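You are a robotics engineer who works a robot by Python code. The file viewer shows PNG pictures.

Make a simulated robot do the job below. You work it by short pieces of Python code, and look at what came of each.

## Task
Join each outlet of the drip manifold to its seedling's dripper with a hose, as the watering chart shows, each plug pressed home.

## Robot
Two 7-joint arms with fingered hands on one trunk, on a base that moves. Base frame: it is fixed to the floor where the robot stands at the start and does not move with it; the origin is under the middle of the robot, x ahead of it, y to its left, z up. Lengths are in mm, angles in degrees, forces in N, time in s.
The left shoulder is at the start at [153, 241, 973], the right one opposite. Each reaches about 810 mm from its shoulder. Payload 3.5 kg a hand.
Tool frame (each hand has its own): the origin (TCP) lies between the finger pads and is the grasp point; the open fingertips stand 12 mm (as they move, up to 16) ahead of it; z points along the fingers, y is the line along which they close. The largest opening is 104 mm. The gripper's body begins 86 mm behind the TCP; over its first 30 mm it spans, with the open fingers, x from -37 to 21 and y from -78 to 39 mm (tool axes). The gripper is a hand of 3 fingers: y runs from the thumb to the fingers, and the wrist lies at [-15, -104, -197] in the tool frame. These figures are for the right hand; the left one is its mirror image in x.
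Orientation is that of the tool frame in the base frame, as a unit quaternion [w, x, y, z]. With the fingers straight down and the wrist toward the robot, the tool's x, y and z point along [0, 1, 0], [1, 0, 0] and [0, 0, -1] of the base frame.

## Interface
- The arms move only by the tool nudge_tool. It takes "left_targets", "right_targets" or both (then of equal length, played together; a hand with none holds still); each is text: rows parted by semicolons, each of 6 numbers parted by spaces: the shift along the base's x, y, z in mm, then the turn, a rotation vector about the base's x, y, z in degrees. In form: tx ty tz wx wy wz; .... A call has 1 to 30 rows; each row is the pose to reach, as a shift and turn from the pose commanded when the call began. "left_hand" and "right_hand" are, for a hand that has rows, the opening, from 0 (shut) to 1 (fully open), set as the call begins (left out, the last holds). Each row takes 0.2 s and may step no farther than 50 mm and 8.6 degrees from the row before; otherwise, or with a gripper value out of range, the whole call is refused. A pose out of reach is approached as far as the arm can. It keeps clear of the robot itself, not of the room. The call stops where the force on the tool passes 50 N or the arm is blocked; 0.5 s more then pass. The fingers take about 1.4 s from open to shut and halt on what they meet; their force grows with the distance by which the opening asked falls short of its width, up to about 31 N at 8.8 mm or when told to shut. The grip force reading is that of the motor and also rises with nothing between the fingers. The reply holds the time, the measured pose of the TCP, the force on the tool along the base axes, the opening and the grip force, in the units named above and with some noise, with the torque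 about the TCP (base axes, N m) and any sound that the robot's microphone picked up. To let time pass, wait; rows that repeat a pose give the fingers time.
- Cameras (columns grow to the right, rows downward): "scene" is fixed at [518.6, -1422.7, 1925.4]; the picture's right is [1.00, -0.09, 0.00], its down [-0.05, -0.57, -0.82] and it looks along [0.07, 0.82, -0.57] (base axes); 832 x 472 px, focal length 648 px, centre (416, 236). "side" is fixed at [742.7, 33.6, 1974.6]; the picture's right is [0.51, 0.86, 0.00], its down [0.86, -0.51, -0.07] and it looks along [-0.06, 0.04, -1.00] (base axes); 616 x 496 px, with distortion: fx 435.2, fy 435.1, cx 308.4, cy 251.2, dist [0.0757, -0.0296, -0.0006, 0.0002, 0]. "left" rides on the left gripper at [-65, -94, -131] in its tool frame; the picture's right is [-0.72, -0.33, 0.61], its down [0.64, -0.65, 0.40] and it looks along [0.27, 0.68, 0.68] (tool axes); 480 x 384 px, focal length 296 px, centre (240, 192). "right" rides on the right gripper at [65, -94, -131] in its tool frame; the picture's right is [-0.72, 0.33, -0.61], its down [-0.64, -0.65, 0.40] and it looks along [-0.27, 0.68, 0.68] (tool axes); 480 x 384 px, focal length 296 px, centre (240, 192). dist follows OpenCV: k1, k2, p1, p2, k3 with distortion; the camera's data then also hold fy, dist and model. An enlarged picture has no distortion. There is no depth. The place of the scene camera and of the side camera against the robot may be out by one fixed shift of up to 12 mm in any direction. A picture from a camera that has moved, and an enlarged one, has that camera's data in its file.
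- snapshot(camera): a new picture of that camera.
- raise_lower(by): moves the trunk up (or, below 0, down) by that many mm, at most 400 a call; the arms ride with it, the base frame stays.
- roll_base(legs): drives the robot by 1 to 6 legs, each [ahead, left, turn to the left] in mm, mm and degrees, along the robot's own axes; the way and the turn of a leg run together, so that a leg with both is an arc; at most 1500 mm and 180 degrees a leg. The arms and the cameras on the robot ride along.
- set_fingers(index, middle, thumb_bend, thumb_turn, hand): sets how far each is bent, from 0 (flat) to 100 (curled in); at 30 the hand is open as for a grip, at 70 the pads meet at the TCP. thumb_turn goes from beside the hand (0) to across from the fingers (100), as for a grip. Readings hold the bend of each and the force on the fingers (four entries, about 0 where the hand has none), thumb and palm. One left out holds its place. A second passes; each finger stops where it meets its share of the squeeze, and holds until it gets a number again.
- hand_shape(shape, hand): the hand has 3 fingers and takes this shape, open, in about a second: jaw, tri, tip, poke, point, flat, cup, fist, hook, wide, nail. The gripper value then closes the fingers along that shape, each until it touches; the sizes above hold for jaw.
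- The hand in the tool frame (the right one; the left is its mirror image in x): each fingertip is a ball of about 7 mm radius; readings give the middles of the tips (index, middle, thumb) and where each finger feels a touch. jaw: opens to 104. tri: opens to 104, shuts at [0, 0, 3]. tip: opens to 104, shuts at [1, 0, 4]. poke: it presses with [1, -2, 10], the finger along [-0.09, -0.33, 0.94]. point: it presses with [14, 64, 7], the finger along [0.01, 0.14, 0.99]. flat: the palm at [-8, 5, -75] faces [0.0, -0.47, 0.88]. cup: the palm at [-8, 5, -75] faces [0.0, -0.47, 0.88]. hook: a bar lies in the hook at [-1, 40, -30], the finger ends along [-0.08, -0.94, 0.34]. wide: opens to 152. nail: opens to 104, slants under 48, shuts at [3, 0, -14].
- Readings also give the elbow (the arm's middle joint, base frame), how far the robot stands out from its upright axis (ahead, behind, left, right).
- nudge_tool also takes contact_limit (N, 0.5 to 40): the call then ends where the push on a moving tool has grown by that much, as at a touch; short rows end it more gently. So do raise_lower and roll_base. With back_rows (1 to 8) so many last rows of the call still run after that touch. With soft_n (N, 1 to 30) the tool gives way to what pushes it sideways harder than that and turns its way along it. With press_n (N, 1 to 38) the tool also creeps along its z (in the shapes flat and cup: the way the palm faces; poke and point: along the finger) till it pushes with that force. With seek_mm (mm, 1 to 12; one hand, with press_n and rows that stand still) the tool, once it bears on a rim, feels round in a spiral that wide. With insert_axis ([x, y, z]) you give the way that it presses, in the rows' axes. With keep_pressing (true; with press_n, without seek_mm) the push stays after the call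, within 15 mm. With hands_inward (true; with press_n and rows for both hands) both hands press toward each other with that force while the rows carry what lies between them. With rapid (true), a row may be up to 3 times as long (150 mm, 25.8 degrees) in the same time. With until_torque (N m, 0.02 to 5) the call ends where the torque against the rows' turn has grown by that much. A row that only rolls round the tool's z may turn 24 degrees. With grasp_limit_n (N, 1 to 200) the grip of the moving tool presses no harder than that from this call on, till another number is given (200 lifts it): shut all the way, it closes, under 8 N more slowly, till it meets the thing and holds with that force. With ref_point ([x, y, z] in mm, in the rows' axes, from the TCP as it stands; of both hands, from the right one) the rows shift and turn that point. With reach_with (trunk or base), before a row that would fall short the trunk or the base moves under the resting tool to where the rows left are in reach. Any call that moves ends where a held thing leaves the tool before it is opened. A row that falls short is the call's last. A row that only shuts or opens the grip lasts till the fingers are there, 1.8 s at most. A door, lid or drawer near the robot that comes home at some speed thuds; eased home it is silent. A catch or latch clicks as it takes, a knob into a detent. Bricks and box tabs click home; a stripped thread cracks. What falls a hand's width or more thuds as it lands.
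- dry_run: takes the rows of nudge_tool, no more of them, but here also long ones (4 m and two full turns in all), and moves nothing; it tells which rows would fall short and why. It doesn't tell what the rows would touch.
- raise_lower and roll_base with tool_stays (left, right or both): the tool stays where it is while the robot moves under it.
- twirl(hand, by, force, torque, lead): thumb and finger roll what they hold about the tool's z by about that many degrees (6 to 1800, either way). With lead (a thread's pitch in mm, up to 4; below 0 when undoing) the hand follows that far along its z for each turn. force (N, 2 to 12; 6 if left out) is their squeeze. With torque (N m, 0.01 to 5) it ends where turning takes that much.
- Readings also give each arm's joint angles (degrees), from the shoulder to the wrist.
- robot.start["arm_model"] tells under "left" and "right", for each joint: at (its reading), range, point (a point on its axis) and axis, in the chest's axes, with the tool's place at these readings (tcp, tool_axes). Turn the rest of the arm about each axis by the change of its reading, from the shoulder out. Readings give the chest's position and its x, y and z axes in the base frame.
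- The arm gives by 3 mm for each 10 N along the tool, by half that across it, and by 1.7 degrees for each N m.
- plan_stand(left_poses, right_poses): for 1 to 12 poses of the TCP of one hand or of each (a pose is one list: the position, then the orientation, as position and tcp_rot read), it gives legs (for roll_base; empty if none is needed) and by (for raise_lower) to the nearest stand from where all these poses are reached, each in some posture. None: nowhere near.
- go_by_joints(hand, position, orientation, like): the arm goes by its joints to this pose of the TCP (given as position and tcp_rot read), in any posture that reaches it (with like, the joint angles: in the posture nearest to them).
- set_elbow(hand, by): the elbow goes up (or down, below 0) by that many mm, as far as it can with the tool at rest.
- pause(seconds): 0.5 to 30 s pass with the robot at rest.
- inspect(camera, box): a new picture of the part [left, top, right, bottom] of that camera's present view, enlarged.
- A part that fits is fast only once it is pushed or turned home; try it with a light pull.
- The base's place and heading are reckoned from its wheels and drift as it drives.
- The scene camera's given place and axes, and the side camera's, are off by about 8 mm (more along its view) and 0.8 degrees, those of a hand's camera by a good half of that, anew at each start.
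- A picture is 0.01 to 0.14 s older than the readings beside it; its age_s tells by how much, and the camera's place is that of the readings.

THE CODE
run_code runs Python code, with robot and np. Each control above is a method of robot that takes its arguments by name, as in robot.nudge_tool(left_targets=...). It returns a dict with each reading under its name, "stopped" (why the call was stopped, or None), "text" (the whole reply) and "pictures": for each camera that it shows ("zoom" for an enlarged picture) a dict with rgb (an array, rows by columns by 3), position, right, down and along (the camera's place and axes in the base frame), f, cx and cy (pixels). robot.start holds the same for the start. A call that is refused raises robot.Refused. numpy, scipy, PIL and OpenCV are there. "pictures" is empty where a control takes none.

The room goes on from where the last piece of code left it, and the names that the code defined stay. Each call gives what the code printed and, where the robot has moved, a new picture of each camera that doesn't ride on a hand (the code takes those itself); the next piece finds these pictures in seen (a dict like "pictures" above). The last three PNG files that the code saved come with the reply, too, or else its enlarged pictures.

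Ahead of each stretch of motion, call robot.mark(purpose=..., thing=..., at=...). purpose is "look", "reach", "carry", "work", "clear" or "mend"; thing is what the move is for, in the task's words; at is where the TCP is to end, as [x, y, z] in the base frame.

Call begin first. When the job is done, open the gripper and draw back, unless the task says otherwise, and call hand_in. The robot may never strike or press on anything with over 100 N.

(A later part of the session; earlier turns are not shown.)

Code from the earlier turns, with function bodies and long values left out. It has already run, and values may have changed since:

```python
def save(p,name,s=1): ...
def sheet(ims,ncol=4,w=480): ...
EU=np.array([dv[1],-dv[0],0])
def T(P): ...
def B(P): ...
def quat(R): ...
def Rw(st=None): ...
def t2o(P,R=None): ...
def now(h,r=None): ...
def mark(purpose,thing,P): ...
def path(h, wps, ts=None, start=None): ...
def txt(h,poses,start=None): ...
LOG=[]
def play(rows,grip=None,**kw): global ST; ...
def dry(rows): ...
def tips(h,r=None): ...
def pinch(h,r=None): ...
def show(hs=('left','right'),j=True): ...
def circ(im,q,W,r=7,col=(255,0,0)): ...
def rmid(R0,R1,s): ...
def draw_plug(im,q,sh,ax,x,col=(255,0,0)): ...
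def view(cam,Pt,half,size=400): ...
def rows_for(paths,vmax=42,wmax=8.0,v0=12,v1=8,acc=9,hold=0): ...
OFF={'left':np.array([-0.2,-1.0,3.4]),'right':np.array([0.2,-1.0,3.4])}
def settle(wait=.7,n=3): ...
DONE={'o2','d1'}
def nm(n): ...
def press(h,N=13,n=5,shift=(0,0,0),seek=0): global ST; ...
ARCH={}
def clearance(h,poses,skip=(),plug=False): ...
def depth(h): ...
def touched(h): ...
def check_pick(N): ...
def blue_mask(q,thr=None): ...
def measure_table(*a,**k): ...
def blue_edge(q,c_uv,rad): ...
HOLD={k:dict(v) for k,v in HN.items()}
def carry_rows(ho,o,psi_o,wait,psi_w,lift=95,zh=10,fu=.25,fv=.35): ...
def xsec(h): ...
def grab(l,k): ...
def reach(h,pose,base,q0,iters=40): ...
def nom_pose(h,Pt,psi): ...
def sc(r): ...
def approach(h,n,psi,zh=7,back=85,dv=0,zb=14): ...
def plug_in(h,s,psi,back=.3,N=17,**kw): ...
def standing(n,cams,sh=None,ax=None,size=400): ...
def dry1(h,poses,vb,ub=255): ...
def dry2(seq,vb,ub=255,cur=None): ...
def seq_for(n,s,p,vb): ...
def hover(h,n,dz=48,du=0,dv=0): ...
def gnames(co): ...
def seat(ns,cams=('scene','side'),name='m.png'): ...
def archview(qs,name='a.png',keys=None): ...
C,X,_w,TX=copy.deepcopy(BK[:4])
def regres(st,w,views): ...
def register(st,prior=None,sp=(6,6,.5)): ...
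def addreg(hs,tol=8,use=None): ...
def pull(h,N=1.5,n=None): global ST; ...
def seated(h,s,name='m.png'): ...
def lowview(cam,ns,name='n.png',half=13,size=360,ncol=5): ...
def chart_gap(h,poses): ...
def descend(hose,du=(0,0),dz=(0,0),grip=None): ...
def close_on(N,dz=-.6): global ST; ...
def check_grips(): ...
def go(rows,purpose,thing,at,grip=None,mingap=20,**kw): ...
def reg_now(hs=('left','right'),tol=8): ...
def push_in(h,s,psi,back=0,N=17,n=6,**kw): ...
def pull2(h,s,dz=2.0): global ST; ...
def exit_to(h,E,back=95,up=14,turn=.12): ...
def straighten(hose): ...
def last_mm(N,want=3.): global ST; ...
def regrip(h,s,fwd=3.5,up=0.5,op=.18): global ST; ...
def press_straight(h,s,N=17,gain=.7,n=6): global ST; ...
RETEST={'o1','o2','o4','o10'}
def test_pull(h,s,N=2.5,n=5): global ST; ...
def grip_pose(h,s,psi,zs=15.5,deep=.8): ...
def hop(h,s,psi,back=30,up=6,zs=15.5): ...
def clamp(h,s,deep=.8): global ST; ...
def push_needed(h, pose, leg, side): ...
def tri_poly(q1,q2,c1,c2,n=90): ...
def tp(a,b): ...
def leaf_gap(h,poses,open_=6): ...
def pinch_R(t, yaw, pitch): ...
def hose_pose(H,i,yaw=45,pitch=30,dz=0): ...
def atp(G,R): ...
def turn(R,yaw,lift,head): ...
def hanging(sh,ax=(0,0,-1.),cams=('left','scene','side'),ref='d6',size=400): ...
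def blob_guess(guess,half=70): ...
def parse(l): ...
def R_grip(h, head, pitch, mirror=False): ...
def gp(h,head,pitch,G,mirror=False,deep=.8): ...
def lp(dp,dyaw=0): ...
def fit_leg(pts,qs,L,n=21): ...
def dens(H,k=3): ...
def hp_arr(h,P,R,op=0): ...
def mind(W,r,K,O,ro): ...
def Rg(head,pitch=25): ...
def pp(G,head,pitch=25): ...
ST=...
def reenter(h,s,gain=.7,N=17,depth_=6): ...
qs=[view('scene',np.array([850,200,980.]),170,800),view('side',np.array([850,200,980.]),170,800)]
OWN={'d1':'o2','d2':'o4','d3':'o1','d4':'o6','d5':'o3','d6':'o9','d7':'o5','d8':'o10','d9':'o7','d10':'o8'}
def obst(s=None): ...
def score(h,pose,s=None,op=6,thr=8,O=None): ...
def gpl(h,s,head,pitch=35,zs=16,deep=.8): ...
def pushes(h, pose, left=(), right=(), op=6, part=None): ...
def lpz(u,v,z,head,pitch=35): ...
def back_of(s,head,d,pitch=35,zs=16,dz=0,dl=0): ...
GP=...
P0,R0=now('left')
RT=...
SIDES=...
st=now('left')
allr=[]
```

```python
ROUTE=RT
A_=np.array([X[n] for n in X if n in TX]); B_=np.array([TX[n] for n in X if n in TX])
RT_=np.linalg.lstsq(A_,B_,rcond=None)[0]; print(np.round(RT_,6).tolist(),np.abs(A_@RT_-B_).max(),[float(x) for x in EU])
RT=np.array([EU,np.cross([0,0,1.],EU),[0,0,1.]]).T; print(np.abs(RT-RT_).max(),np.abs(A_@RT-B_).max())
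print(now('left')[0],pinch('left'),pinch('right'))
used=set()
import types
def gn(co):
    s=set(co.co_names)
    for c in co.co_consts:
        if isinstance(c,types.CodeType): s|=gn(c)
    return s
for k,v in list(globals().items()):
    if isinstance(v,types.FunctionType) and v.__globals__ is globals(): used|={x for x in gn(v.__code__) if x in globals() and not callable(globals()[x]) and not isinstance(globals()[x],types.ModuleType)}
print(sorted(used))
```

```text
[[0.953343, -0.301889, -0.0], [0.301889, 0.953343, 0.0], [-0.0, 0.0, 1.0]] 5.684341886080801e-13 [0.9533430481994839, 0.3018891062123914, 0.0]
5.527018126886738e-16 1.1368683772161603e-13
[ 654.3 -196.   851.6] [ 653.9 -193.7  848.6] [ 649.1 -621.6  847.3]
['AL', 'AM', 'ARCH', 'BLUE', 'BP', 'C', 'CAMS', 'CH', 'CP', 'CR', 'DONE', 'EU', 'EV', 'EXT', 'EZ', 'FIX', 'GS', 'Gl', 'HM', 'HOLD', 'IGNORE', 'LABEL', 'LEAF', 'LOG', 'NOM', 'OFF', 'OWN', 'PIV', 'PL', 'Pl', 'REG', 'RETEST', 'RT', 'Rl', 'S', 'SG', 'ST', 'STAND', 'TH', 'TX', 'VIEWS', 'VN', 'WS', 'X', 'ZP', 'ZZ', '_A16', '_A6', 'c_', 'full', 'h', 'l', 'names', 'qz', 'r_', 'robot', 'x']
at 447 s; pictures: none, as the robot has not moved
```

```python
def check_route(h,ROUTE,start,op=5):
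    st=start; allr=[]
    for s,w in ROUTE.items():
        r=rows_for({h:path(h,w,start=st)},vmax=36,v0=7,v1=4,acc=6)[h]; st=w[-1]; allr+=r[2::4]+[r[-1]]
        res={}; O=obst(s)
        for i,p_ in enumerate(r):
            for k,v in score(h,p_,s,op=op,thr=5,O=O).items():
                if v[0]<res.get(k,(99,))[0]: res[k]=v+(i,)
        print(s,len(r),res,{k:v for k,v in clearance(h,r).items() if 'hose' not in k and 'plug' not in k},leaf_gap(h,r))
        if s in SIDES: print('   ',[pushes(h,p_,op=op,**SIDES[s]) for p_ in r[-7:]])
    return allr
allr=check_route('left',ROUTE,now('left'))
print(len(allr)); print(robot.dry_run(left_targets=txt('left',allr[:29]+[allr[-1]]))['text'][:400])
```

```text
o9 21 {} {} (99,)
d6 15 {'po9': (4, 'index', 0), 'h6': (-11, 'thumb', 13), 'pd5': (2, 'middle', 13)} {} (21, 'index', 14)
    [{}, {}, {'o6': (-7, 'thumb', 919)}, {'o6': (0, 'thumb', 922)}, {'o6': (8, 'thumb', 928)}, {'d5': (-6, 'middle', 925), 'o6': (13, 'thumb', 935)}, {'d5': (-6, 'middle', 925), 'o6': (16, 'thumb', 938)}]
d5 11 {'h6': (-10, 'thumb', 0), 'pd6': (4, 'index', 0), 'h4': (-1, 'middle', 8)} {} (30, 'index', 0)
    [{'o6': (-8, 'thumb', 919)}, {}, {}, {'o4': (-5, 'index', 927)}, {'o4': (1, 'middle', 919)}, {'o4': (-1, 'middle', 921), 'o6': (-7, 'thumb', 938)}, {'o4': (-2, 'middle', 924), 'o6': (-4, 'thumb', 941)}]
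o4 10 {'h4': (1, 'middle', 0), 'pd5': (4, 'thumb', 0)} {} (53, 'thumb', 0)
o2 9 {'po4': (3, 'index', 0)} {} (99,)
o1 7 {'po2': (3, 'index', 0)} {} (99,)
d2 11 {'po1': (4, 'index', 0), 'h1': (-10, 'thumb', 8), 'h2': (1, 'middle', 10), 'pd1': (1, 'middle', 9)} {} (99,)
    [{}, {}, {}, {'o1': (5, 'thumb', 926)}, {'d1': (-5, 'index', 933), 'o1': (16, 'thumb', 940)}, {'d1': (-2, 'index', 947), 'o1': (22, 'thumb', 947)}, {'d1': (-1, 'middle', 933), 'o1': (25, 'thumb', 954)}]
28
left hand would fall short: row 4 (row 4: joint 6, 7 at its end (1 is at the shoulder); short by 33.0 mm and 23.0 degrees; another posture of the arm reaches the last pose; with reach_with the robot looks for a place from which the rows are in reach)
left fingertips at the last pose, as now bent (base frame): [[754.0, 539.0, 910.0], [704.0, 537.0, 937.0], [737.0, 504.0, 910.0]]
at 447 s; pictures: scene, side
```

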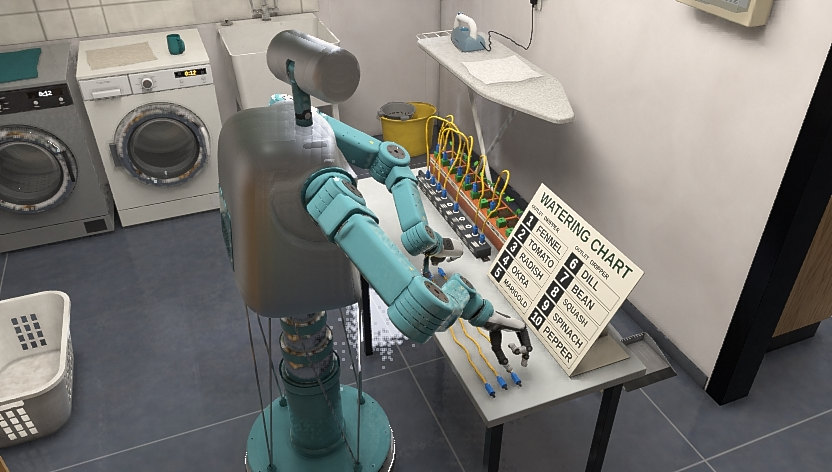

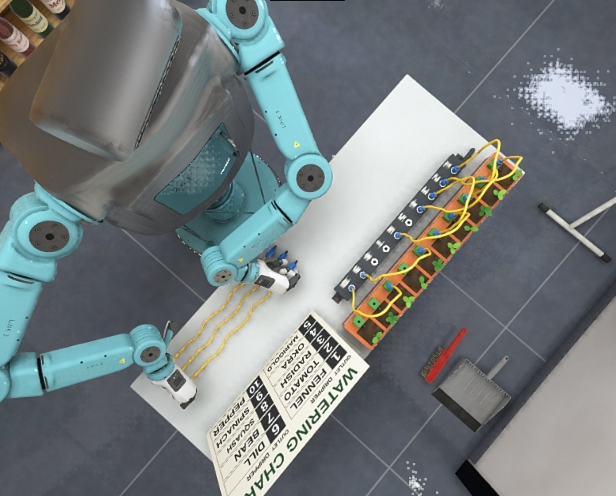

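```python
GP['o9']=gpl('left','o9',-30)
P0,R0=now('left')
ROUTE['o9']=[(P0+[22,45,30],rmid(R0,GP['o9'][1],.35)),(back_of('o9',-30,75,dz=22)[0]+[0,-25,0],rmid(R0,GP['o9'][1],.9)),back_of('o9',-30,24,dz=3),GP['o9']]
ROUTE['d6'][0]=back_of('o9',-30,22,dz=3); ROUTE['d6'][1]=lpz(760,-40,872,-24); ROUTE['d6'][2]=lpz(758,58,905,-16,38)
allr=check_route('left',{k:ROUTE[k] for k in ('o9','d6')},now('left'))
r=rows_for({'left':path('left',ROUTE['o9'])},vmax=40,v0=8,v1=4,acc=7)
print(len(r['left']),dry(r)[:300])
allr=check_route('left',ROUTE,now('left'))
print(robot.dry_run(left_targets=txt('left',allr[:29]+[allr[-1]]))['text'][:400])
```

```text
o9 19 {} {} (99,)
d6 15 {'po9': (4, 'index', 0), 'h6': (-11, 'thumb', 13), 'pd5': (2, 'middle', 13)} {} (21, 'index', 14)
    [{}, {}, {'o6': (-7, 'thumb', 919)}, {'o6': (0, 'thumb', 922)}, {'o6': (8, 'thumb', 928)}, {'d5': (-6, 'middle', 925), 'o6': (13, 'thumb', 935)}, {'d5': (-6, 'middle', 925), 'o6': (16, 'thumb', 938)}]
19 every row is in reach
left fingertips at the last pose, as now bent (base frame): [[801.0, 175.0, 845.0], [751.0, 161.0, 867.0], [793.0, 137.0, 845.0]]
o9 19 {} {} (99,)
d6 15 {'po9': (4, 'index', 0), 'h6': (-11, 'thumb', 13), 'pd5': (2, 'middle', 13)} {} (21, 'index', 14)
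    [{}, {}, {'o6': (-7, 'thumb', 919)}, {'o6': (0, 'thumb', 922)}, {'o6': (8, 'thumb', 928)}, {'d5': (-6, 'middle', 925), 'o6': (13, 'thumb', 935)}, {'d5': (-6, 'middle', 925), 'o6': (16, 'thumb', 938)}]
d5 11 {'h6': (-10, 'thumb', 0), 'pd6': (4, 'index', 0), 'h4': (-1, 'middle', 8)} {} (30, 'index', 0)
    [{'o6': (-8, 'thumb', 919)}, {}, {}, {'o4': (-5, 'index', 927)}, {'o4': (1, 'middle', 919)}, {'o4': (-1, 'middle', 921), 'o6': (-7, 'thumb', 938)}, {'o4': (-2, 'middle', 924), 'o6': (-4, 'thumb', 941)}]
o4 10 {'h4': (1, 'middle', 0), 'pd5': (4, 'thumb', 0)} {} (53, 'thumb', 0)
o2 9 {'po4': (3, 'index', 0)} {} (99,)
o1 7 {'po2': (3, 'index', 0)} {} (99,)
d2 11 {'po1': (4, 'index', 0), 'h1': (-10, 'thumb', 8), 'h2': (1, 'middle', 10), 'pd1': (1, 'middle', 9)} {} (99,)
    [{}, {}, {}, {'o1': (5, 'thumb', 926)}, {'d1': (-5, 'index', 933), 'o1': (16, 'thumb', 940)}, {'d1': (-2, 'index', 947), 'o1': (22, 'thumb', 947)}, {'d1': (-1, 'middle', 933), 'o1': (25, 'thumb', 954)}]
every row is in reach
left fingertips at the last pose, as now bent (base frame): [[754.0, 539.0, 910.0], [704.0, 537.0, 937.0], [737.0, 504.0, 910.0]]
at 447 s; pictures: scene, side
```

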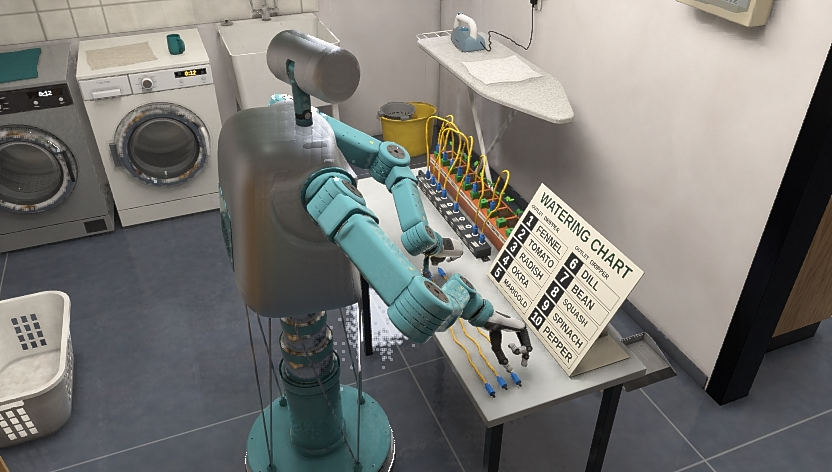

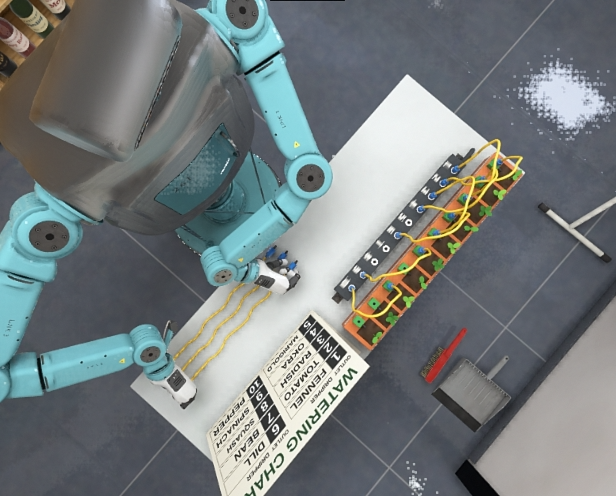

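```python
def goto(h,s,purpose,thing,hold=2,grip=.21,vmax=38,w=None):
    P,R=now(h); r=rows_for({h:path(h,w or ROUTE[s])},vmax=vmax,v0=7,v1=3,acc=6.5); r[h]=[(P,R)]*hold+r[h]
    ok=go(r,purpose,thing,r[h][-1][0],grip={h:grip})
    if ok:
        try: reg_now([h])
        except Exception as e: print('reg',e)
        print('pinch - socket',pinch(h)-TX[s],'heard',ST.get('heard'))
        ims=[]
        for c in (h,'scene','side'):
            q=view(c,TX[s]+[0,0,14],30,400)
            if q is None: continue
            im=q['rgb'].copy(); draw_plug(im,q,B(TX[s]+[0,0,.7]),np.array([0,0,-1.]),EU); P,R=now(h)
            for t in tips(h)[[0,2]]: circ(im,q,B(P+R@t),7,(0,255,255))
            ims.append(im)
        save(sheet(ims,3,400),'m.png')
    return ok
goto('left','o9','mend','press the plug in outlet 9 flush',hold=0)
```

```text
t 450.9 stopped None {}
  l pinch [808.6 -85.6 845.7] F [0.8 0.6 0.1] w 20.2 g 0.1 tips [[0.0, 18.5, 3.3], [-0.1, -18.9, 1.9]] q [40, 20, -75, 93, -26, -80, 158]
  r pinch [ 649.2 -621.6  847.2] F [-0.2  0.2 -0.3] w 25.0 g 0.1 tips [[-0.1, 17.0, 4.0], [0.3, -19.9, 3.9]] q [51, 78, -88, 123, 2, -72, 65]
left [('d7', [0.3, -0.3]), ('d9', [-0.3, -0.3])]
W [0.4 4.7 0.1] +- [0.5 0.5 0.1] [('l', 'd7', [0.2, -0.1]), ('l', 'd9', [-0.2, 0.1])]
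pinch - socket [-1.2 -1.1 15.6] heard None
at 451 s; pictures: scene, side, m.png
```

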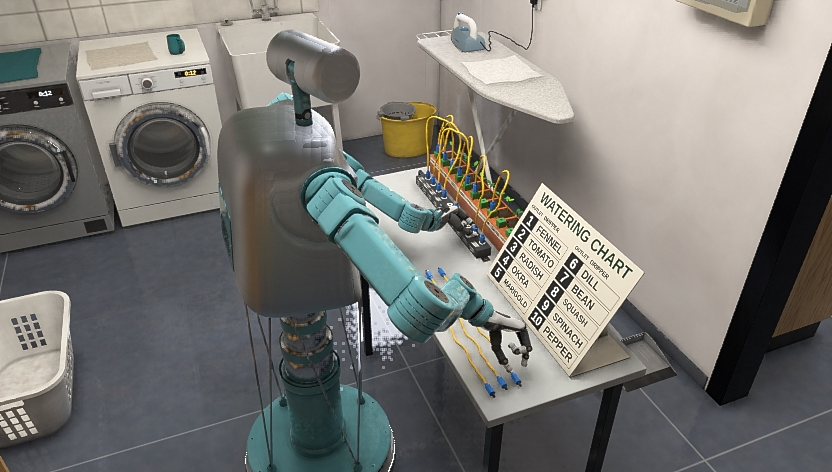

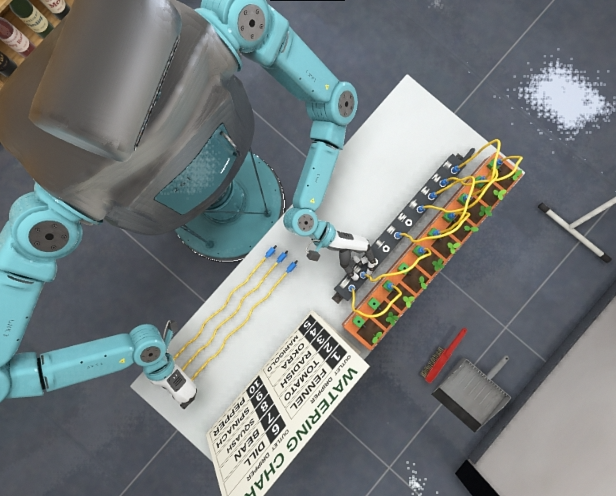

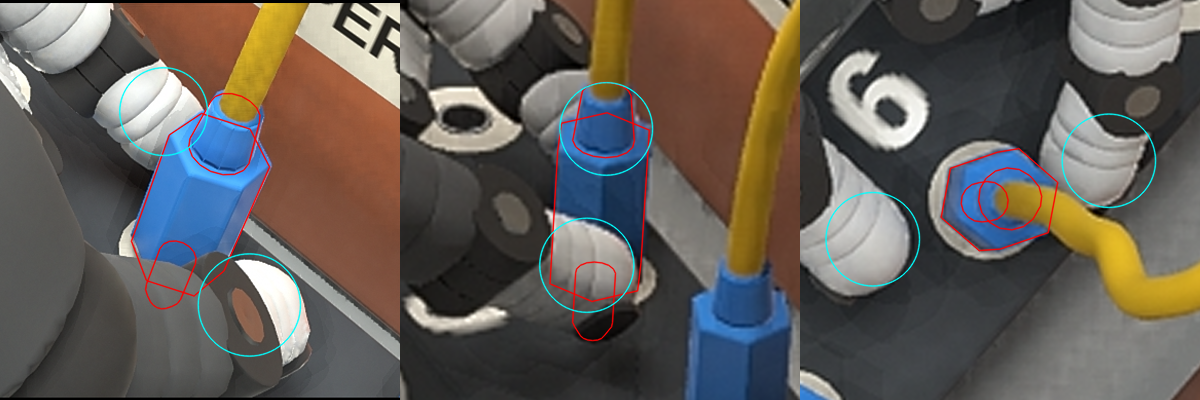

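```python
def flush(h,s,N=15,n=4):
    P0=now(h)[0]; F=T(ST[h+'_wrist_force']); F[2]=0
    mark('work',f'press the plug in {nm(s)} flush',P0-[0,0,2])
    press(h,N,n=n,shift=np.clip(F*.15,-.6,.6)); print('moved',now(h)[0]-P0,'F',T(ST[h+'_wrist_force']),'w',ST[h+'_grip_width'],ST[h+'_gripper_force'])
    return 'snap' in str(ST.get('heard'))
clamp('left','o9',deep=1.0)
print(flush('left','o9'))
settle(.2)
save(sheet([view(c,TX['o9']+[0,0,3],13,500)['rgb'] for c in ('left','scene')],2,500),'m.png')
```

```text
t 451.5 stopped None {}
  l pinch [811.  -85.9 846.3] F [-0.3  0.7  0.9] w 8.0 g 15.8 tips [[-0.7, 13.6, 5.1], [-0.4, -13.9, 2.6]]
left grip: from shoulder 15.4 plug ahead of tips -2.0 w 8.0
press: None 452.7 heard None
moved [ 0.9 -1.4 -4.8] F [-0.5  2.6 14.1] w 8.8 30.7
False
at 453 s; pictures: scene, side, m.png
```

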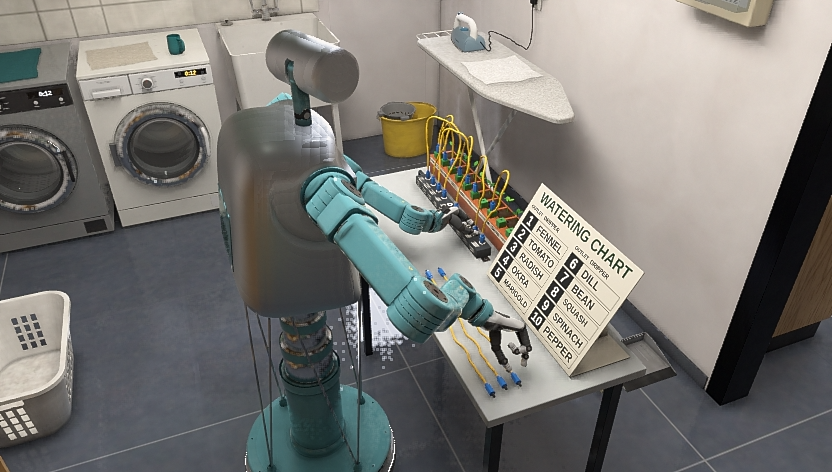

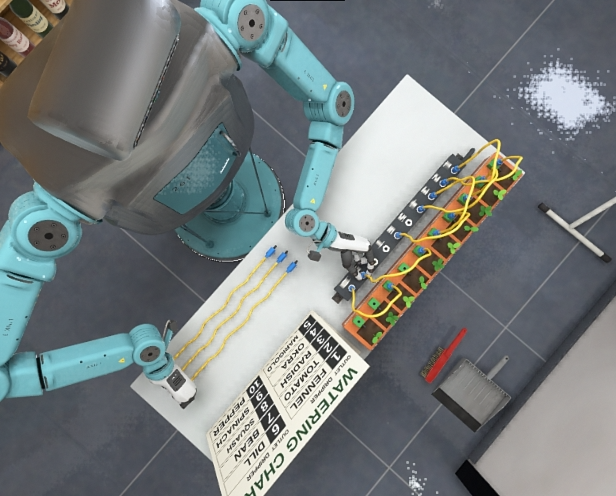

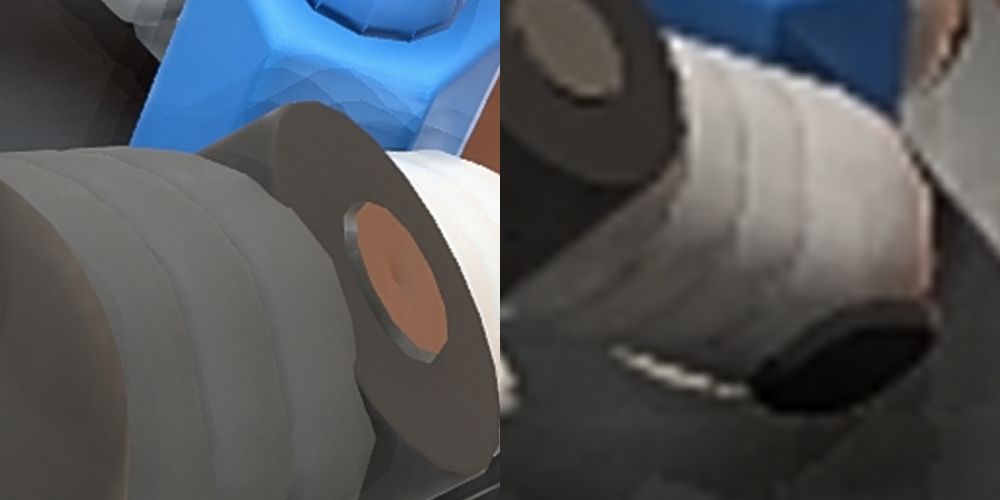

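```python
goto('left','d6','mend','press the plug in the SPINACH dripper flush')
seat(['o9'],name='n.png')
```

```text
t 458.1 stopped None {}
  l pinch [871.3  47.7 902. ] F [-1.  -0.7  0. ] w 21.8 g 0.0 tips [[-0.1, 18.2, 3.5], [0.1, -18.6, 3.7]] q [42, 41, -55, 99, 2, -56, 125]
  r pinch [ 647.9 -622.5  848.5] F [0.4 0.5 0.1] w 25.0 g 0.1 tips [[-0.1, 17.0, 4.0], [0.3, -19.9, 3.9]] q [51, 78, -88, 123, 2, -72, 65]
left [('d7', [-1.8, -0.9]), ('o5', [-1.0, -1.4])]
W [0.6 3.  0.1] +- [0.2 0.3 0.1] [('l', 'd7', [-0.2, 0.2]), ('l', 'o5', [0.1, -0.1])]
pinch - socket [ 0.8 -1.1  9.5] heard None
  cost 35 rivals [(49, 4.6), (49, 4.6)]
o9 views 2 shoulder [0.1 0.1 0.6] tip [  0.1   0.  -10.4] axis deg [-0.1 -0.3] hex dir 58.762657637698204 sd [0.3 0.4 0.6 0.5 0.4 0.7]
at 458 s; pictures: scene, side, m.png, n.png
```

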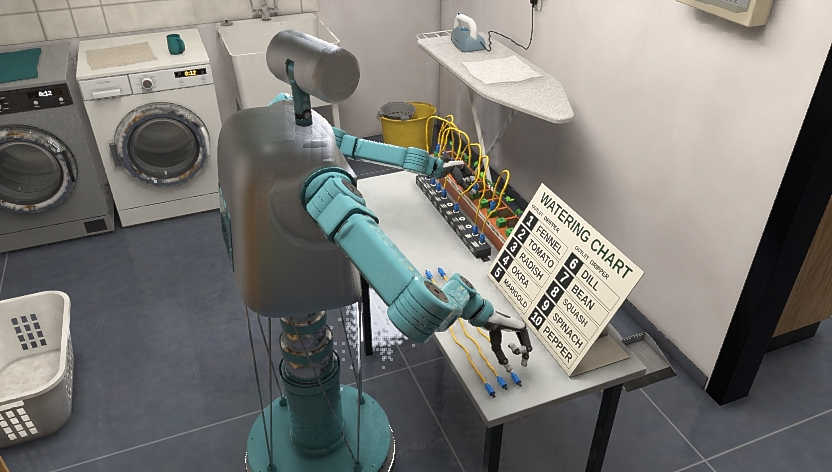

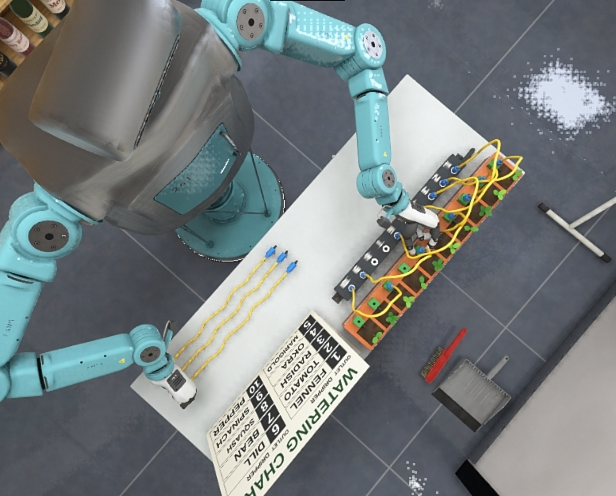

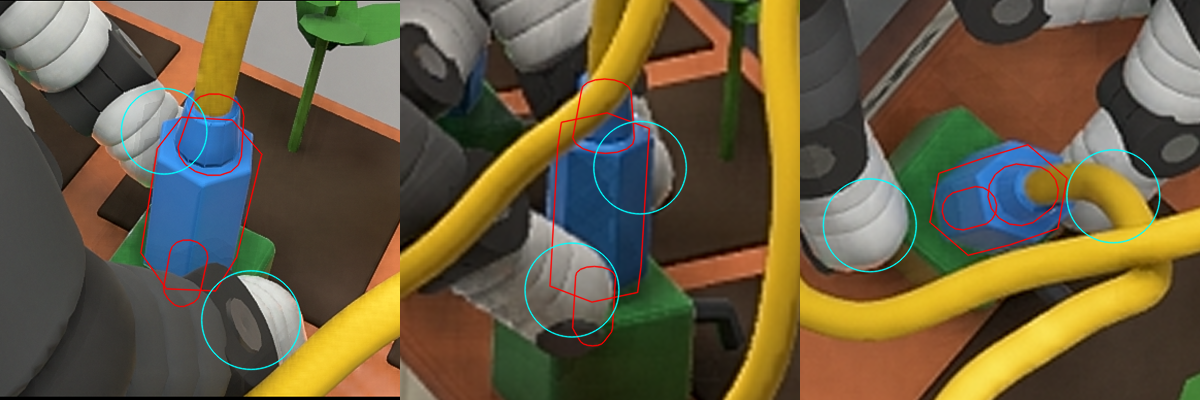

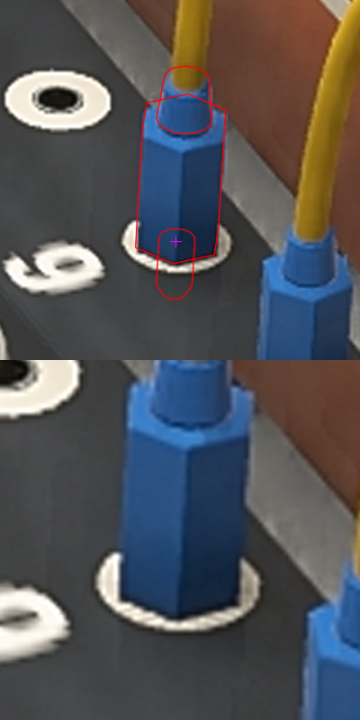

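```python
for l in LOG[-3:]:
    print('\n'.join(x for x in l.split('\n') if not x.startswith('right') and not x.startswith('chest') and not x.startswith('stands'))); print('--')
```

```text
time_s: 451.5
left_position: [795.7, 158.7, 846.4]
left_tcp_rot: [0.462, 0.089, 0.882, -0.038]
left_wrist_force: [-0.5, 0.6, 0.9]
left_ft_torque: [0.01, 0.04, -0.01]
left_grip_width: 8.0
left_gripper_force: 15.8
left_shape: tip
left_bend: [63.0, 93.0, 66.0, 100.0]
left_finger forces: [2.2, 0.0, 0.0, 0.0, 1.5, 0.0]
left_fingertips: [[-0.7, 13.6, 5.1], [9.0, -3.8, -46.4], [-0.4, -13.9, 2.6]]
left_touch: [[-0.4, 8.4, 5.0], -, [-0.1, -7.2, 3.8]]
left_joint angles: [39.4, 20.1, -73.3, 92.8, -26.3, -79.5, 156.5]
left_elbow: [413.1, 282.4, 990.9]
left joints allow a turn about the tool's z of: [210.0, -100.0]
trunk travel left (down, up): [-327.0, 427.0]
robot x, y, heading: [290.3, -90.5, 18.0]
--
time_s: 452.7
left_position: [796.5, 157.9, 843.3]
left_tcp_rot: [0.467, 0.089, 0.879, -0.038]
left_wrist_force: [-1.3, 2.3, 14.1]
left_mean force: [-0.89, 1.83, 11.76]
left_ft_torque: [0.02, -0.03, -0.02]
left_grip_width: 8.8
left_gripper_force: 30.7
left_shape: tip
left_bend: [66.0, 99.0, 66.0, 100.0]
left_finger forces: [33.2, 0.0, 0.1, 0.0, 30.6, 0.0]
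left_fingertips: [[-1.0, 11.6, 4.3], [7.4, -2.8, -55.6], [-1.3, -11.4, 3.3]]
left_touch: [[-0.1, 7.9, 3.2], -, [-0.5, -7.4, 1.8]]
left_joint angles: [38.9, 19.7, -73.3, 91.2, -27.6, -78.2, 157.7]
left_elbow: [413.0, 277.9, 991.7]
left joints allow a turn about the tool's z of: [220.0, -100.0]
trunk travel left (down, up): [-327.0, 427.0]
robot x, y, heading: [290.3, -90.5, 18.0]
--
time_s: 458.1
left_position: [812.4, 302.3, 903.1]
left_tcp_rot: [0.392, 0.199, 0.895, -0.077]
left_wrist_force: [-0.7, -1.0, 0.0]
left_ft_torque: [0.0, 0.01, 0.05]
left_grip_width: 21.8
left_gripper_force: 0.0
left_shape: tip
left_bend: [61.0, 93.0, 62.0, 100.0]
left_finger forces: [0.0, 3.2, 0.1, 0.0, 0.0, 0.1]
left_fingertips: [[-0.1, 18.2, 3.5], [9.3, -4.3, -48.2], [0.1, -18.6, 3.7]]
left_touch: [-, [10.7, 36.8, -33.4], -]
left_joint angles: [42.2, 41.2, -55.0, 98.8, 1.6, -56.4, 125.3]
left_elbow: [371.9, 378.7, 1044.6]
left joints allow a turn about the tool's z of: [340.0, -160.0]
trunk travel left (down, up): [-327.0, 427.0]
robot x, y, heading: [290.3, -90.5, 18.0]
--
at 458 s; pictures: none, as the robot has not moved
```

```python
def clamp(h,s,deep=1.0,zs=None):
    global ST
    P,R=now(h); hd=R[:,2].copy(); hd[2]=0; hd/=np.linalg.norm(hd); d=TX[s]+hd*deep-pinch(h)-R[:,1]*.5
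    d[2]=0 if zs is None else d[2]+zs
    if np.linalg.norm(d)>3: play({h:[(P+d*.6,R),(P+d,R)]}); ST=robot.nudge_tool(**{h+'_targets':'0 0 0 0 0 0',h+'_hand':0}); LOG.append(ST['text'])
    else: play({h:[(P+d,R)]*3},grip={h:0})
    if ST[h+'_gripper_force']<24: ST=robot.nudge_tool(**{h+'_targets':'0 0 0 0 0 0',h+'_hand':0}); LOG.append(ST['text'])
    settle(.1); show((h,),False); print(ST[h+'_finger forces']); P,R=now(h); HOLD[h]=dict(sh=R.T@(TX[s]+[0,0,.7]-P),ax=R.T@[0,0,-1.],x=R.T@[1.,0,0]); depth(h)
def set_now(h,P,R):
    Po,Ro_=t2o(P,R); ST[h+'_position']=Po; ST[h+'_tcp_rot']=quat(Ro_)
def flush(h,s,dz=7.,extra=0):
    # a short firm push by position; afterwards the stored pose is the arm's aim, so that the next rows land right
    global ST
    P0,R0=now(h); F=T(ST[h+'_wrist_force']); aim=P0-F*.22; sh=np.clip(F*.15,-.6,.6); sh[2]=0; d=Rw().T@B(sh)
    mark('work',f'press the plug in {nm(s)} flush',P0-[0,0,2]); z=dz+extra
    ST=robot.nudge_tool(**{h+'_targets':'; '.join(f'{d[0]:.2f} {d[1]:.2f} {-z*k:.2f} 0 0 0' for k in (.55,1,1))}); LOG.append(ST['text'])
    print('flush: moved',now(h)[0]-P0,'F',T(ST[h+'_wrist_force']),'w',ST[h+'_grip_width'],ST[h+'_gripper_force'],'heard',ST.get('heard'),ST['stopped'])
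    AIM[h]=(aim+sh-[0,0,z],R0,dz); return 'snap' in str(ST.get('heard'))
AIM={}
def goto(h,s,purpose,thing,hold=2,grip=.21,vmax=38,w=None):
    if h in AIM:
        Pa,R,dz=AIM.pop(h); set_now(h,Pa,R); P=Pa+[0,0,dz-1.5]
    else: P,R=now(h)
    r=rows_for({h:path(h,w or ROUTE[s],start=(P,R))},vmax=vmax,v0=7,v1=3,acc=6.5); r[h]=[(P,R)]*hold+r[h]
    ok=go(r,purpose,thing,r[h][-1][0],grip={h:grip})
    if ok and s:
        try: reg_now([h])
        except Exception as e: print('reg',e)
        print('pinch - socket',pinch(h)-TX[s],'heard',ST.get('heard'),ST[h+'_finger forces'])
        ims=[]
        for c in (h,'scene','side'):
            q=view(c,TX[s]+[0,0,14],30,400)
            if q is None: continue
            im=q['rgb'].copy(); draw_plug(im,q,B(TX[s]+[0,0,.7]),np.array([0,0,-1.]),EU); P,R=now(h)
            for t in tips(h)[[0,2]]: circ(im,q,B(P+R@t),7,(0,255,255))
            ims.append(im)
        save(sheet(ims,3,400),'m.png')
    return ok
mark('mend','grip the plug in the SPINACH dripper',GP['d6'][0])
clamp('left','d6',zs=18.5)
if ST['left_gripper_force']>20: print(flush('left','d6'))
```

```text
t 460.8 stopped None {}
  l pinch [871.3  45.8 911.2] F [-0.6 -1.1  0.5] w 10.9 g 31.0 tips [[-0.6, 13.0, 4.2], [-0.8, -9.1, 2.2]]
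[29.2, 0.1, 0.0, 0.1, 29.6, 0.0]
left grip: from shoulder 18.3 plug ahead of tips -1.6 w 10.9
flush: moved [-0.2 -1.4 -1.7] F [-1.3  0.1  7.9] w 10.5 31.3 heard None None
False
at 462 s; pictures: scene, side
```

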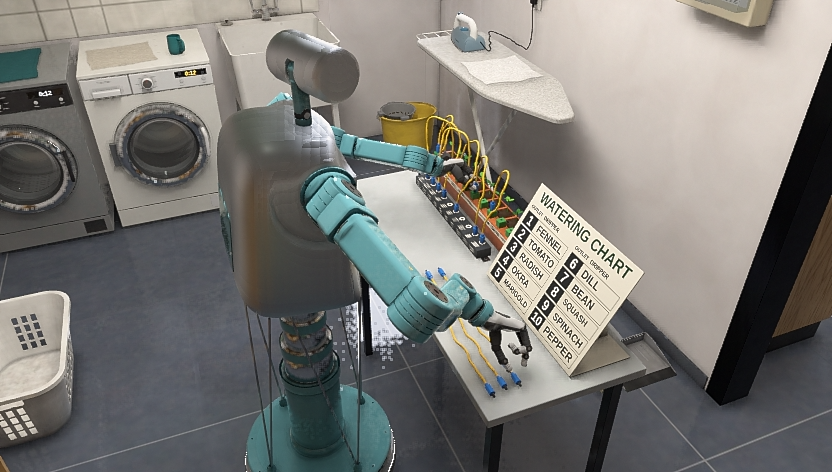

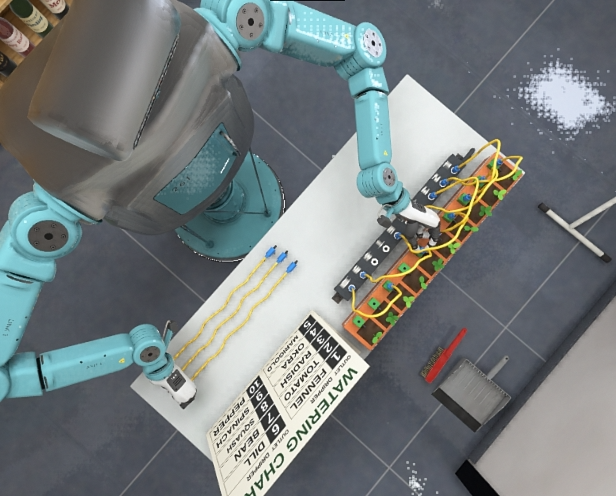

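```python
P0=now('left')[0]
ST=robot.nudge_tool(left_targets='0 0 -4.5 0 0 0; 0 0 -4.5 0 0 0'); LOG.append(ST['text'])
print(now('left')[0]-P0,T(ST['left_wrist_force']),ST.get('heard'),ST['left_finger forces'])
Pa,Ra,dz=AIM['left']; AIM['left']=(Pa-[0,0,4.5],Ra,dz+4.5)
if not ST.get('heard'):
    goto('left','d5','mend','press the plug in the RADISH dripper flush')
    seat(['d6'],name='n.png')
```

```text
[ 0.   1.8 -0.9] [-2.  -0.7 11. ] None [29.3, 0.0, 0.0, 0.0, 31.2, 0.0]
t 465.0 stopped None {}
  l pinch [870.6 106.3 910. ] F [ 0.5 -0.2  0. ] w 23.0 g 0.0 tips [[-0.5, 18.1, 4.2], [0.7, -18.8, 3.3]] q [41, 24, -49, 90, -20, -93, 148]
  r pinch [ 648.3 -624.   848.4] F [ 0.2  0.4 -0.6] w 25.0 g 0.0 tips [[-0.1, 17.0, 4.0], [0.3, -19.9, 3.9]] q [51, 78, -88, 123, 2, -72, 65]
left [('o5', [0.9, 3.6])]
W [-0.7  5.8  0.1] +- [0.3 0.3 0.1] [('l', 'o5', [0.0, 0.1])]
pinch - socket [-0.1  4.1 17.5] heard None [0.1, 0.1, 0.0, 0.0, 0.1, 0.1]
  cost 39 rivals []
d6 views 2 shoulder [-0.2  0.1  0.5] tip [  0.1  -0.  -10.5] axis deg [ 1.7 -0.6] hex dir 22.761832744450423 sd [0.3 0.5 0.6 0.5 0.3 1.1]
at 465 s; pictures: scene, side, m.png, n.png
```

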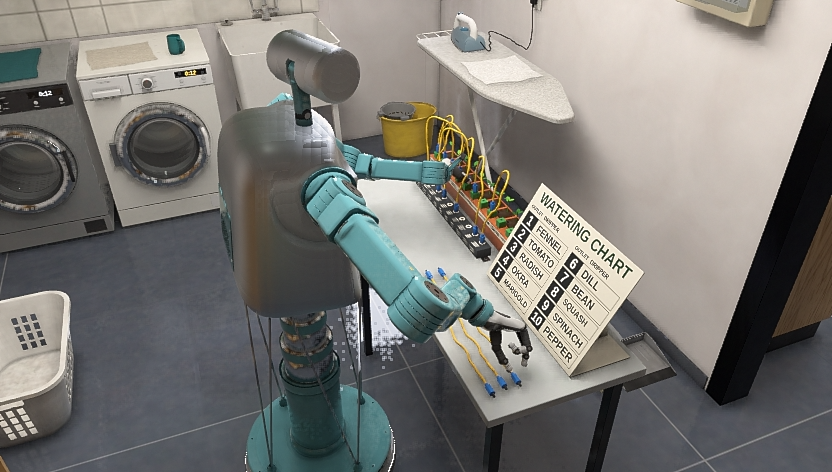

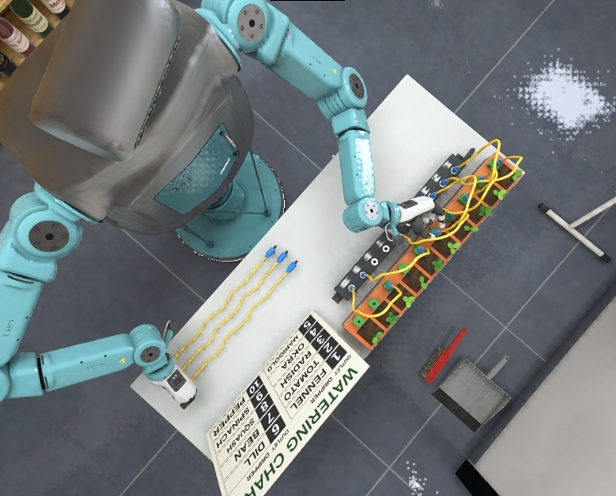

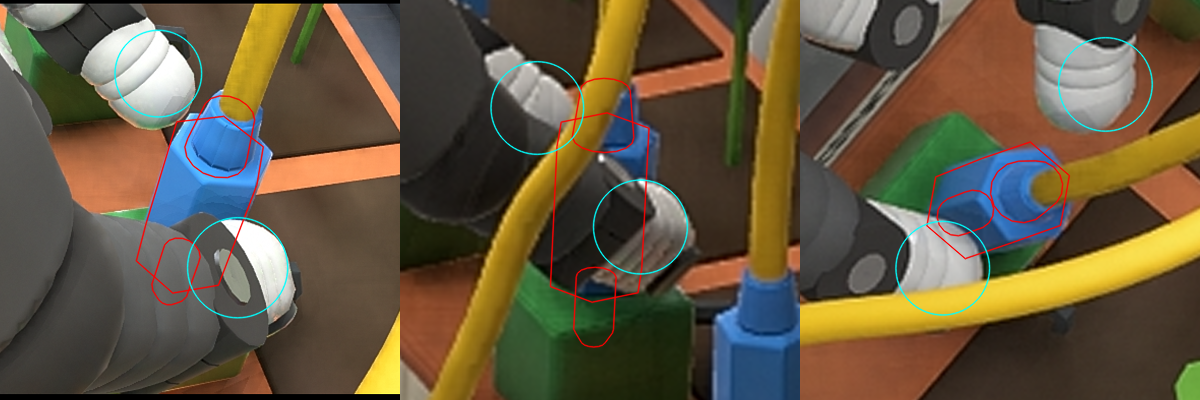

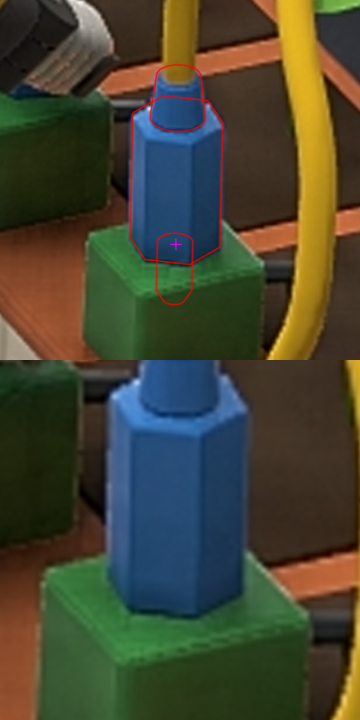

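```python
clamp('left','d5',zs=17.5)
if ST['left_gripper_force']>20 and not flush('left','d5',dz=11.):
    goto('left','o4','reach','the plug in outlet 4, to test it')
    seat(['d5'],name='n.png')
```

```text
t 467.5 stopped None {}
  l pinch [871.4 107.9 909.5] F [-3.1 -1.6 -0.1] w 11.2 g 30.8 tips [[-1.5, 12.6, 3.4], [0.3, -10.3, 1.5]]
[27.9, 0.0, 0.0, 0.1, 29.1, 0.0]
left grip: from shoulder 16.6 plug ahead of tips -1.3 w 11.2
flush: moved [-1.7 -1.6 -0.2] F [-3.7 -0.7 11.7] w 11.9 30.6 heard None None
t 471.2 stopped None {}
  l pinch [809.9 145.2 846.6] F [0.5 0.9 0.1] w 22.4 g 0.0 tips [[0.8, 18.4, 4.2], [0.2, -18.9, 3.3]] q [22, 36, -45, 99, -28, -75, 154]
  r pinch [ 647.9 -620.9  848.5] F [0.3 0.1 0.1] w 25.0 g 0.0 tips [[-0.1, 17.0, 4.0], [0.3, -19.9, 3.9]] q [51, 78, -88, 123, 2, -72, 65]
left [('o5', [-0.9, 0.7])]
W [0.3 6.4 0.1] +- [0.4 0.4 0.1] [('l', 'o5', [-0.0, 0.0])]
pinch - socket [ 1.9  0.1 16.5] heard None [0.1, 0.0, 0.1, 0.0, 0.0, 0.1]
  cost 34 rivals [(19, 2.3), (19, 2.3)]
d5 views 2 shoulder [0.  0.3 0.5] tip [ -0.1   0.4 -10.5] axis deg [-0.8  0.6] hex dir 47.971586952236215 sd [0.3 0.5 0.6 0.4 0.3 1. ]
at 471 s; pictures: scene, side, m.png, n.png
```

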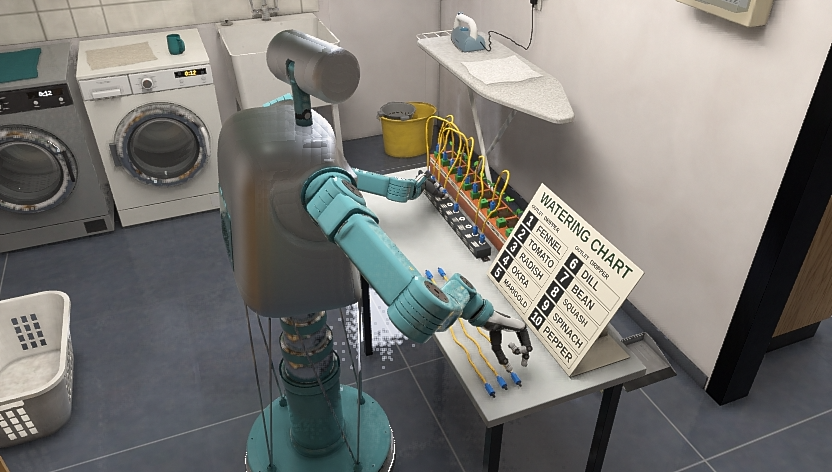

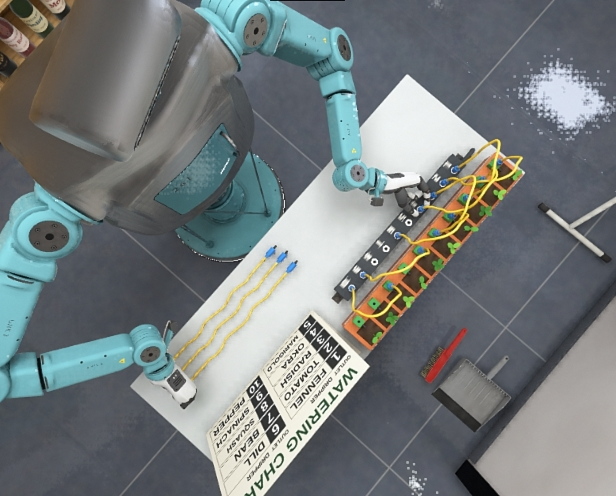

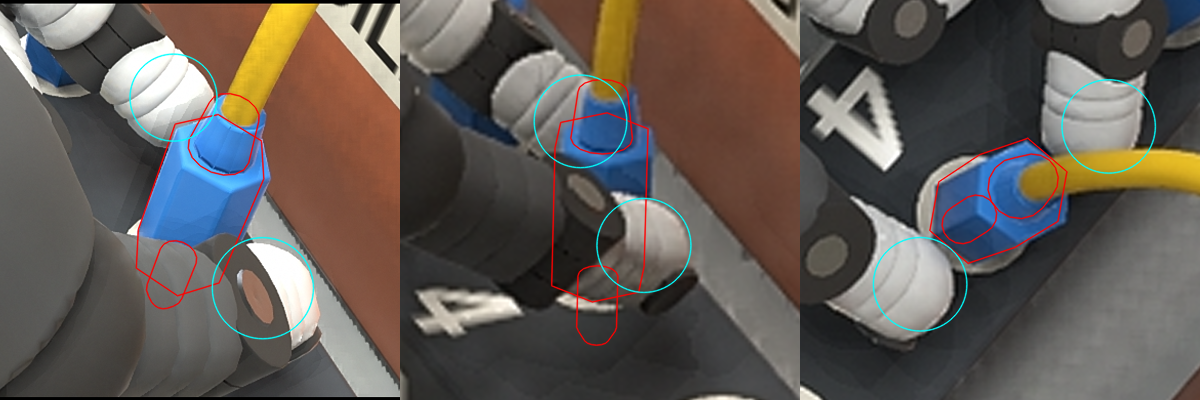

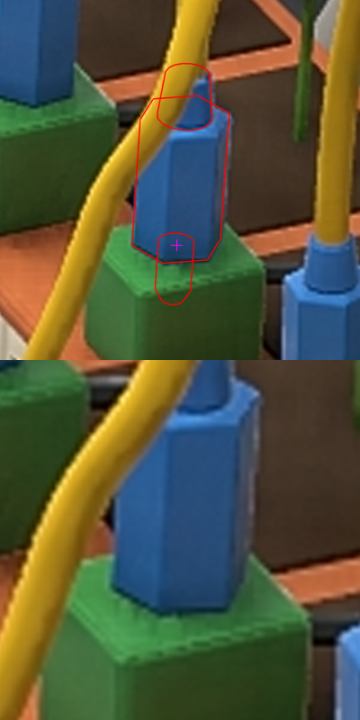

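```python
def tug(h,s,dz=5.):
    # light pull by position (about 1.05 N for each mm); side load is eased at the same time
    global ST
    P0,R0=now(h); F=T(ST[h+'_wrist_force']); aim=P0-F*.6; sh=np.clip(F*.5,-2,2); sh[2]=0; d=Rw().T@B(sh); z=dz+F[2]*.75
    mark('work',f'light pull on the plug in {nm(s)}',P0+[0,0,2])
    ST=robot.nudge_tool(**{h+'_targets':'; '.join(f'{d[0]:.2f} {d[1]:.2f} {z*k:.2f} 0 0 0' for k in (.7,1,1,1))}); LOG.append(ST['text'])
    F=T(ST[h+'_wrist_force']); M=T(ST[h+'_mean force']) if ST.get(h+'_mean force') is not None else F
    print('tug: moved',now(h)[0]-P0,'F',F,'mean',M,'w',ST[h+'_grip_width'],'heard',ST.get('heard'),ST['stopped'])
    AIM[h]=(aim+sh+[0,0,z],R0,-dz+2.5); Fz=(F[2]+M[2])/2
    ok=Fz<-3.8 and not ST.get('heard')
    if ok: DONE.add(s); RETEST.discard(s)
    return ok
clamp('left','o4',zs=16)
if ST['left_gripper_force']>20: print(tug('left','o4'))
```

```text
t 472.3 stopped None {}
  l pinch [810.2 147.7 846.7] F [0.3 0.6 0.4] w 7.9 g 31.3 tips [[-1.3, 13.6, 4.8], [0.0, -10.1, 3.4]]
[28.7, 0.0, 0.1, 0.0, 26.6, 0.1]
left grip: from shoulder 15.9 plug ahead of tips -1.0 w 7.9
tug: moved [ 1.1 -1.8  3.5] F [-1.1  0.4 -8.8] mean [-0.6  0.1 -9.2] w 5.6 heard None None
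True
at 473 s; pictures: scene, side
```

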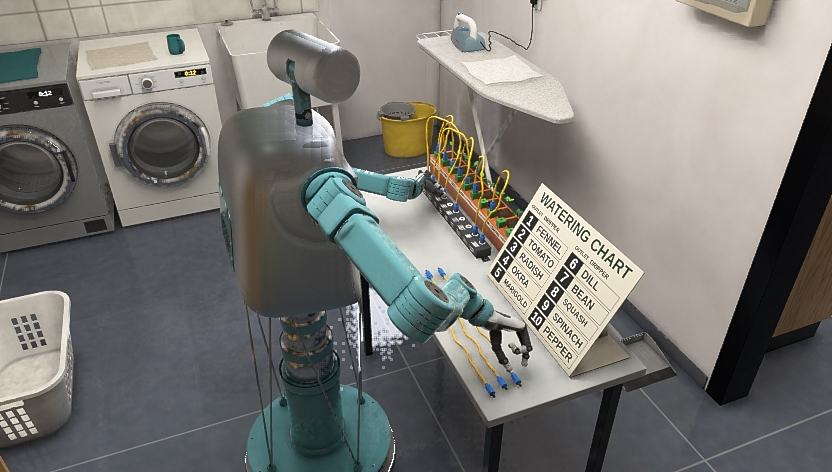

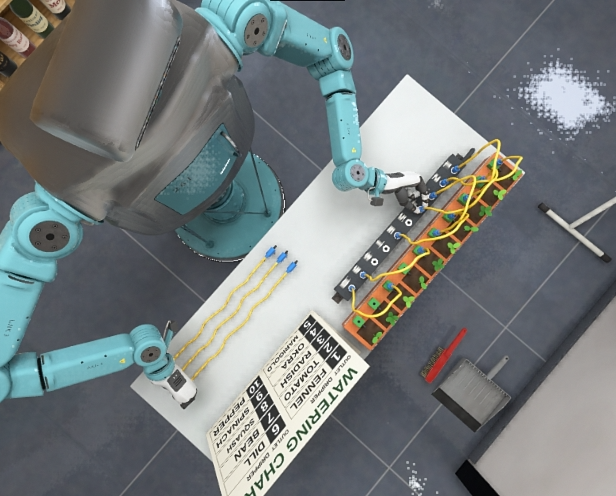

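```python
aim=AIM['left']; settle(.2)
was='o4' in DONE; DONE.discard('o4')
r_,ims=standing('o4',['left','scene','side'],sh=TX['o4']+[0,0,.8]); DONE.add('o4')
save(sheet(ims,3,400),'m.png')
```

```text
cost 62 rivals [(0, 1.8), (0, 1.8)]
o4 views 3 shoulder [0.7 0.1 1.7] tip [ 0.2  0.7 -9.2] axis deg [-2.2  3.2] hex dir 55.93320102362506 sd [0.3 0.5 0.5 1.1 0.8 1. ]
at 473 s; pictures: m.png
```

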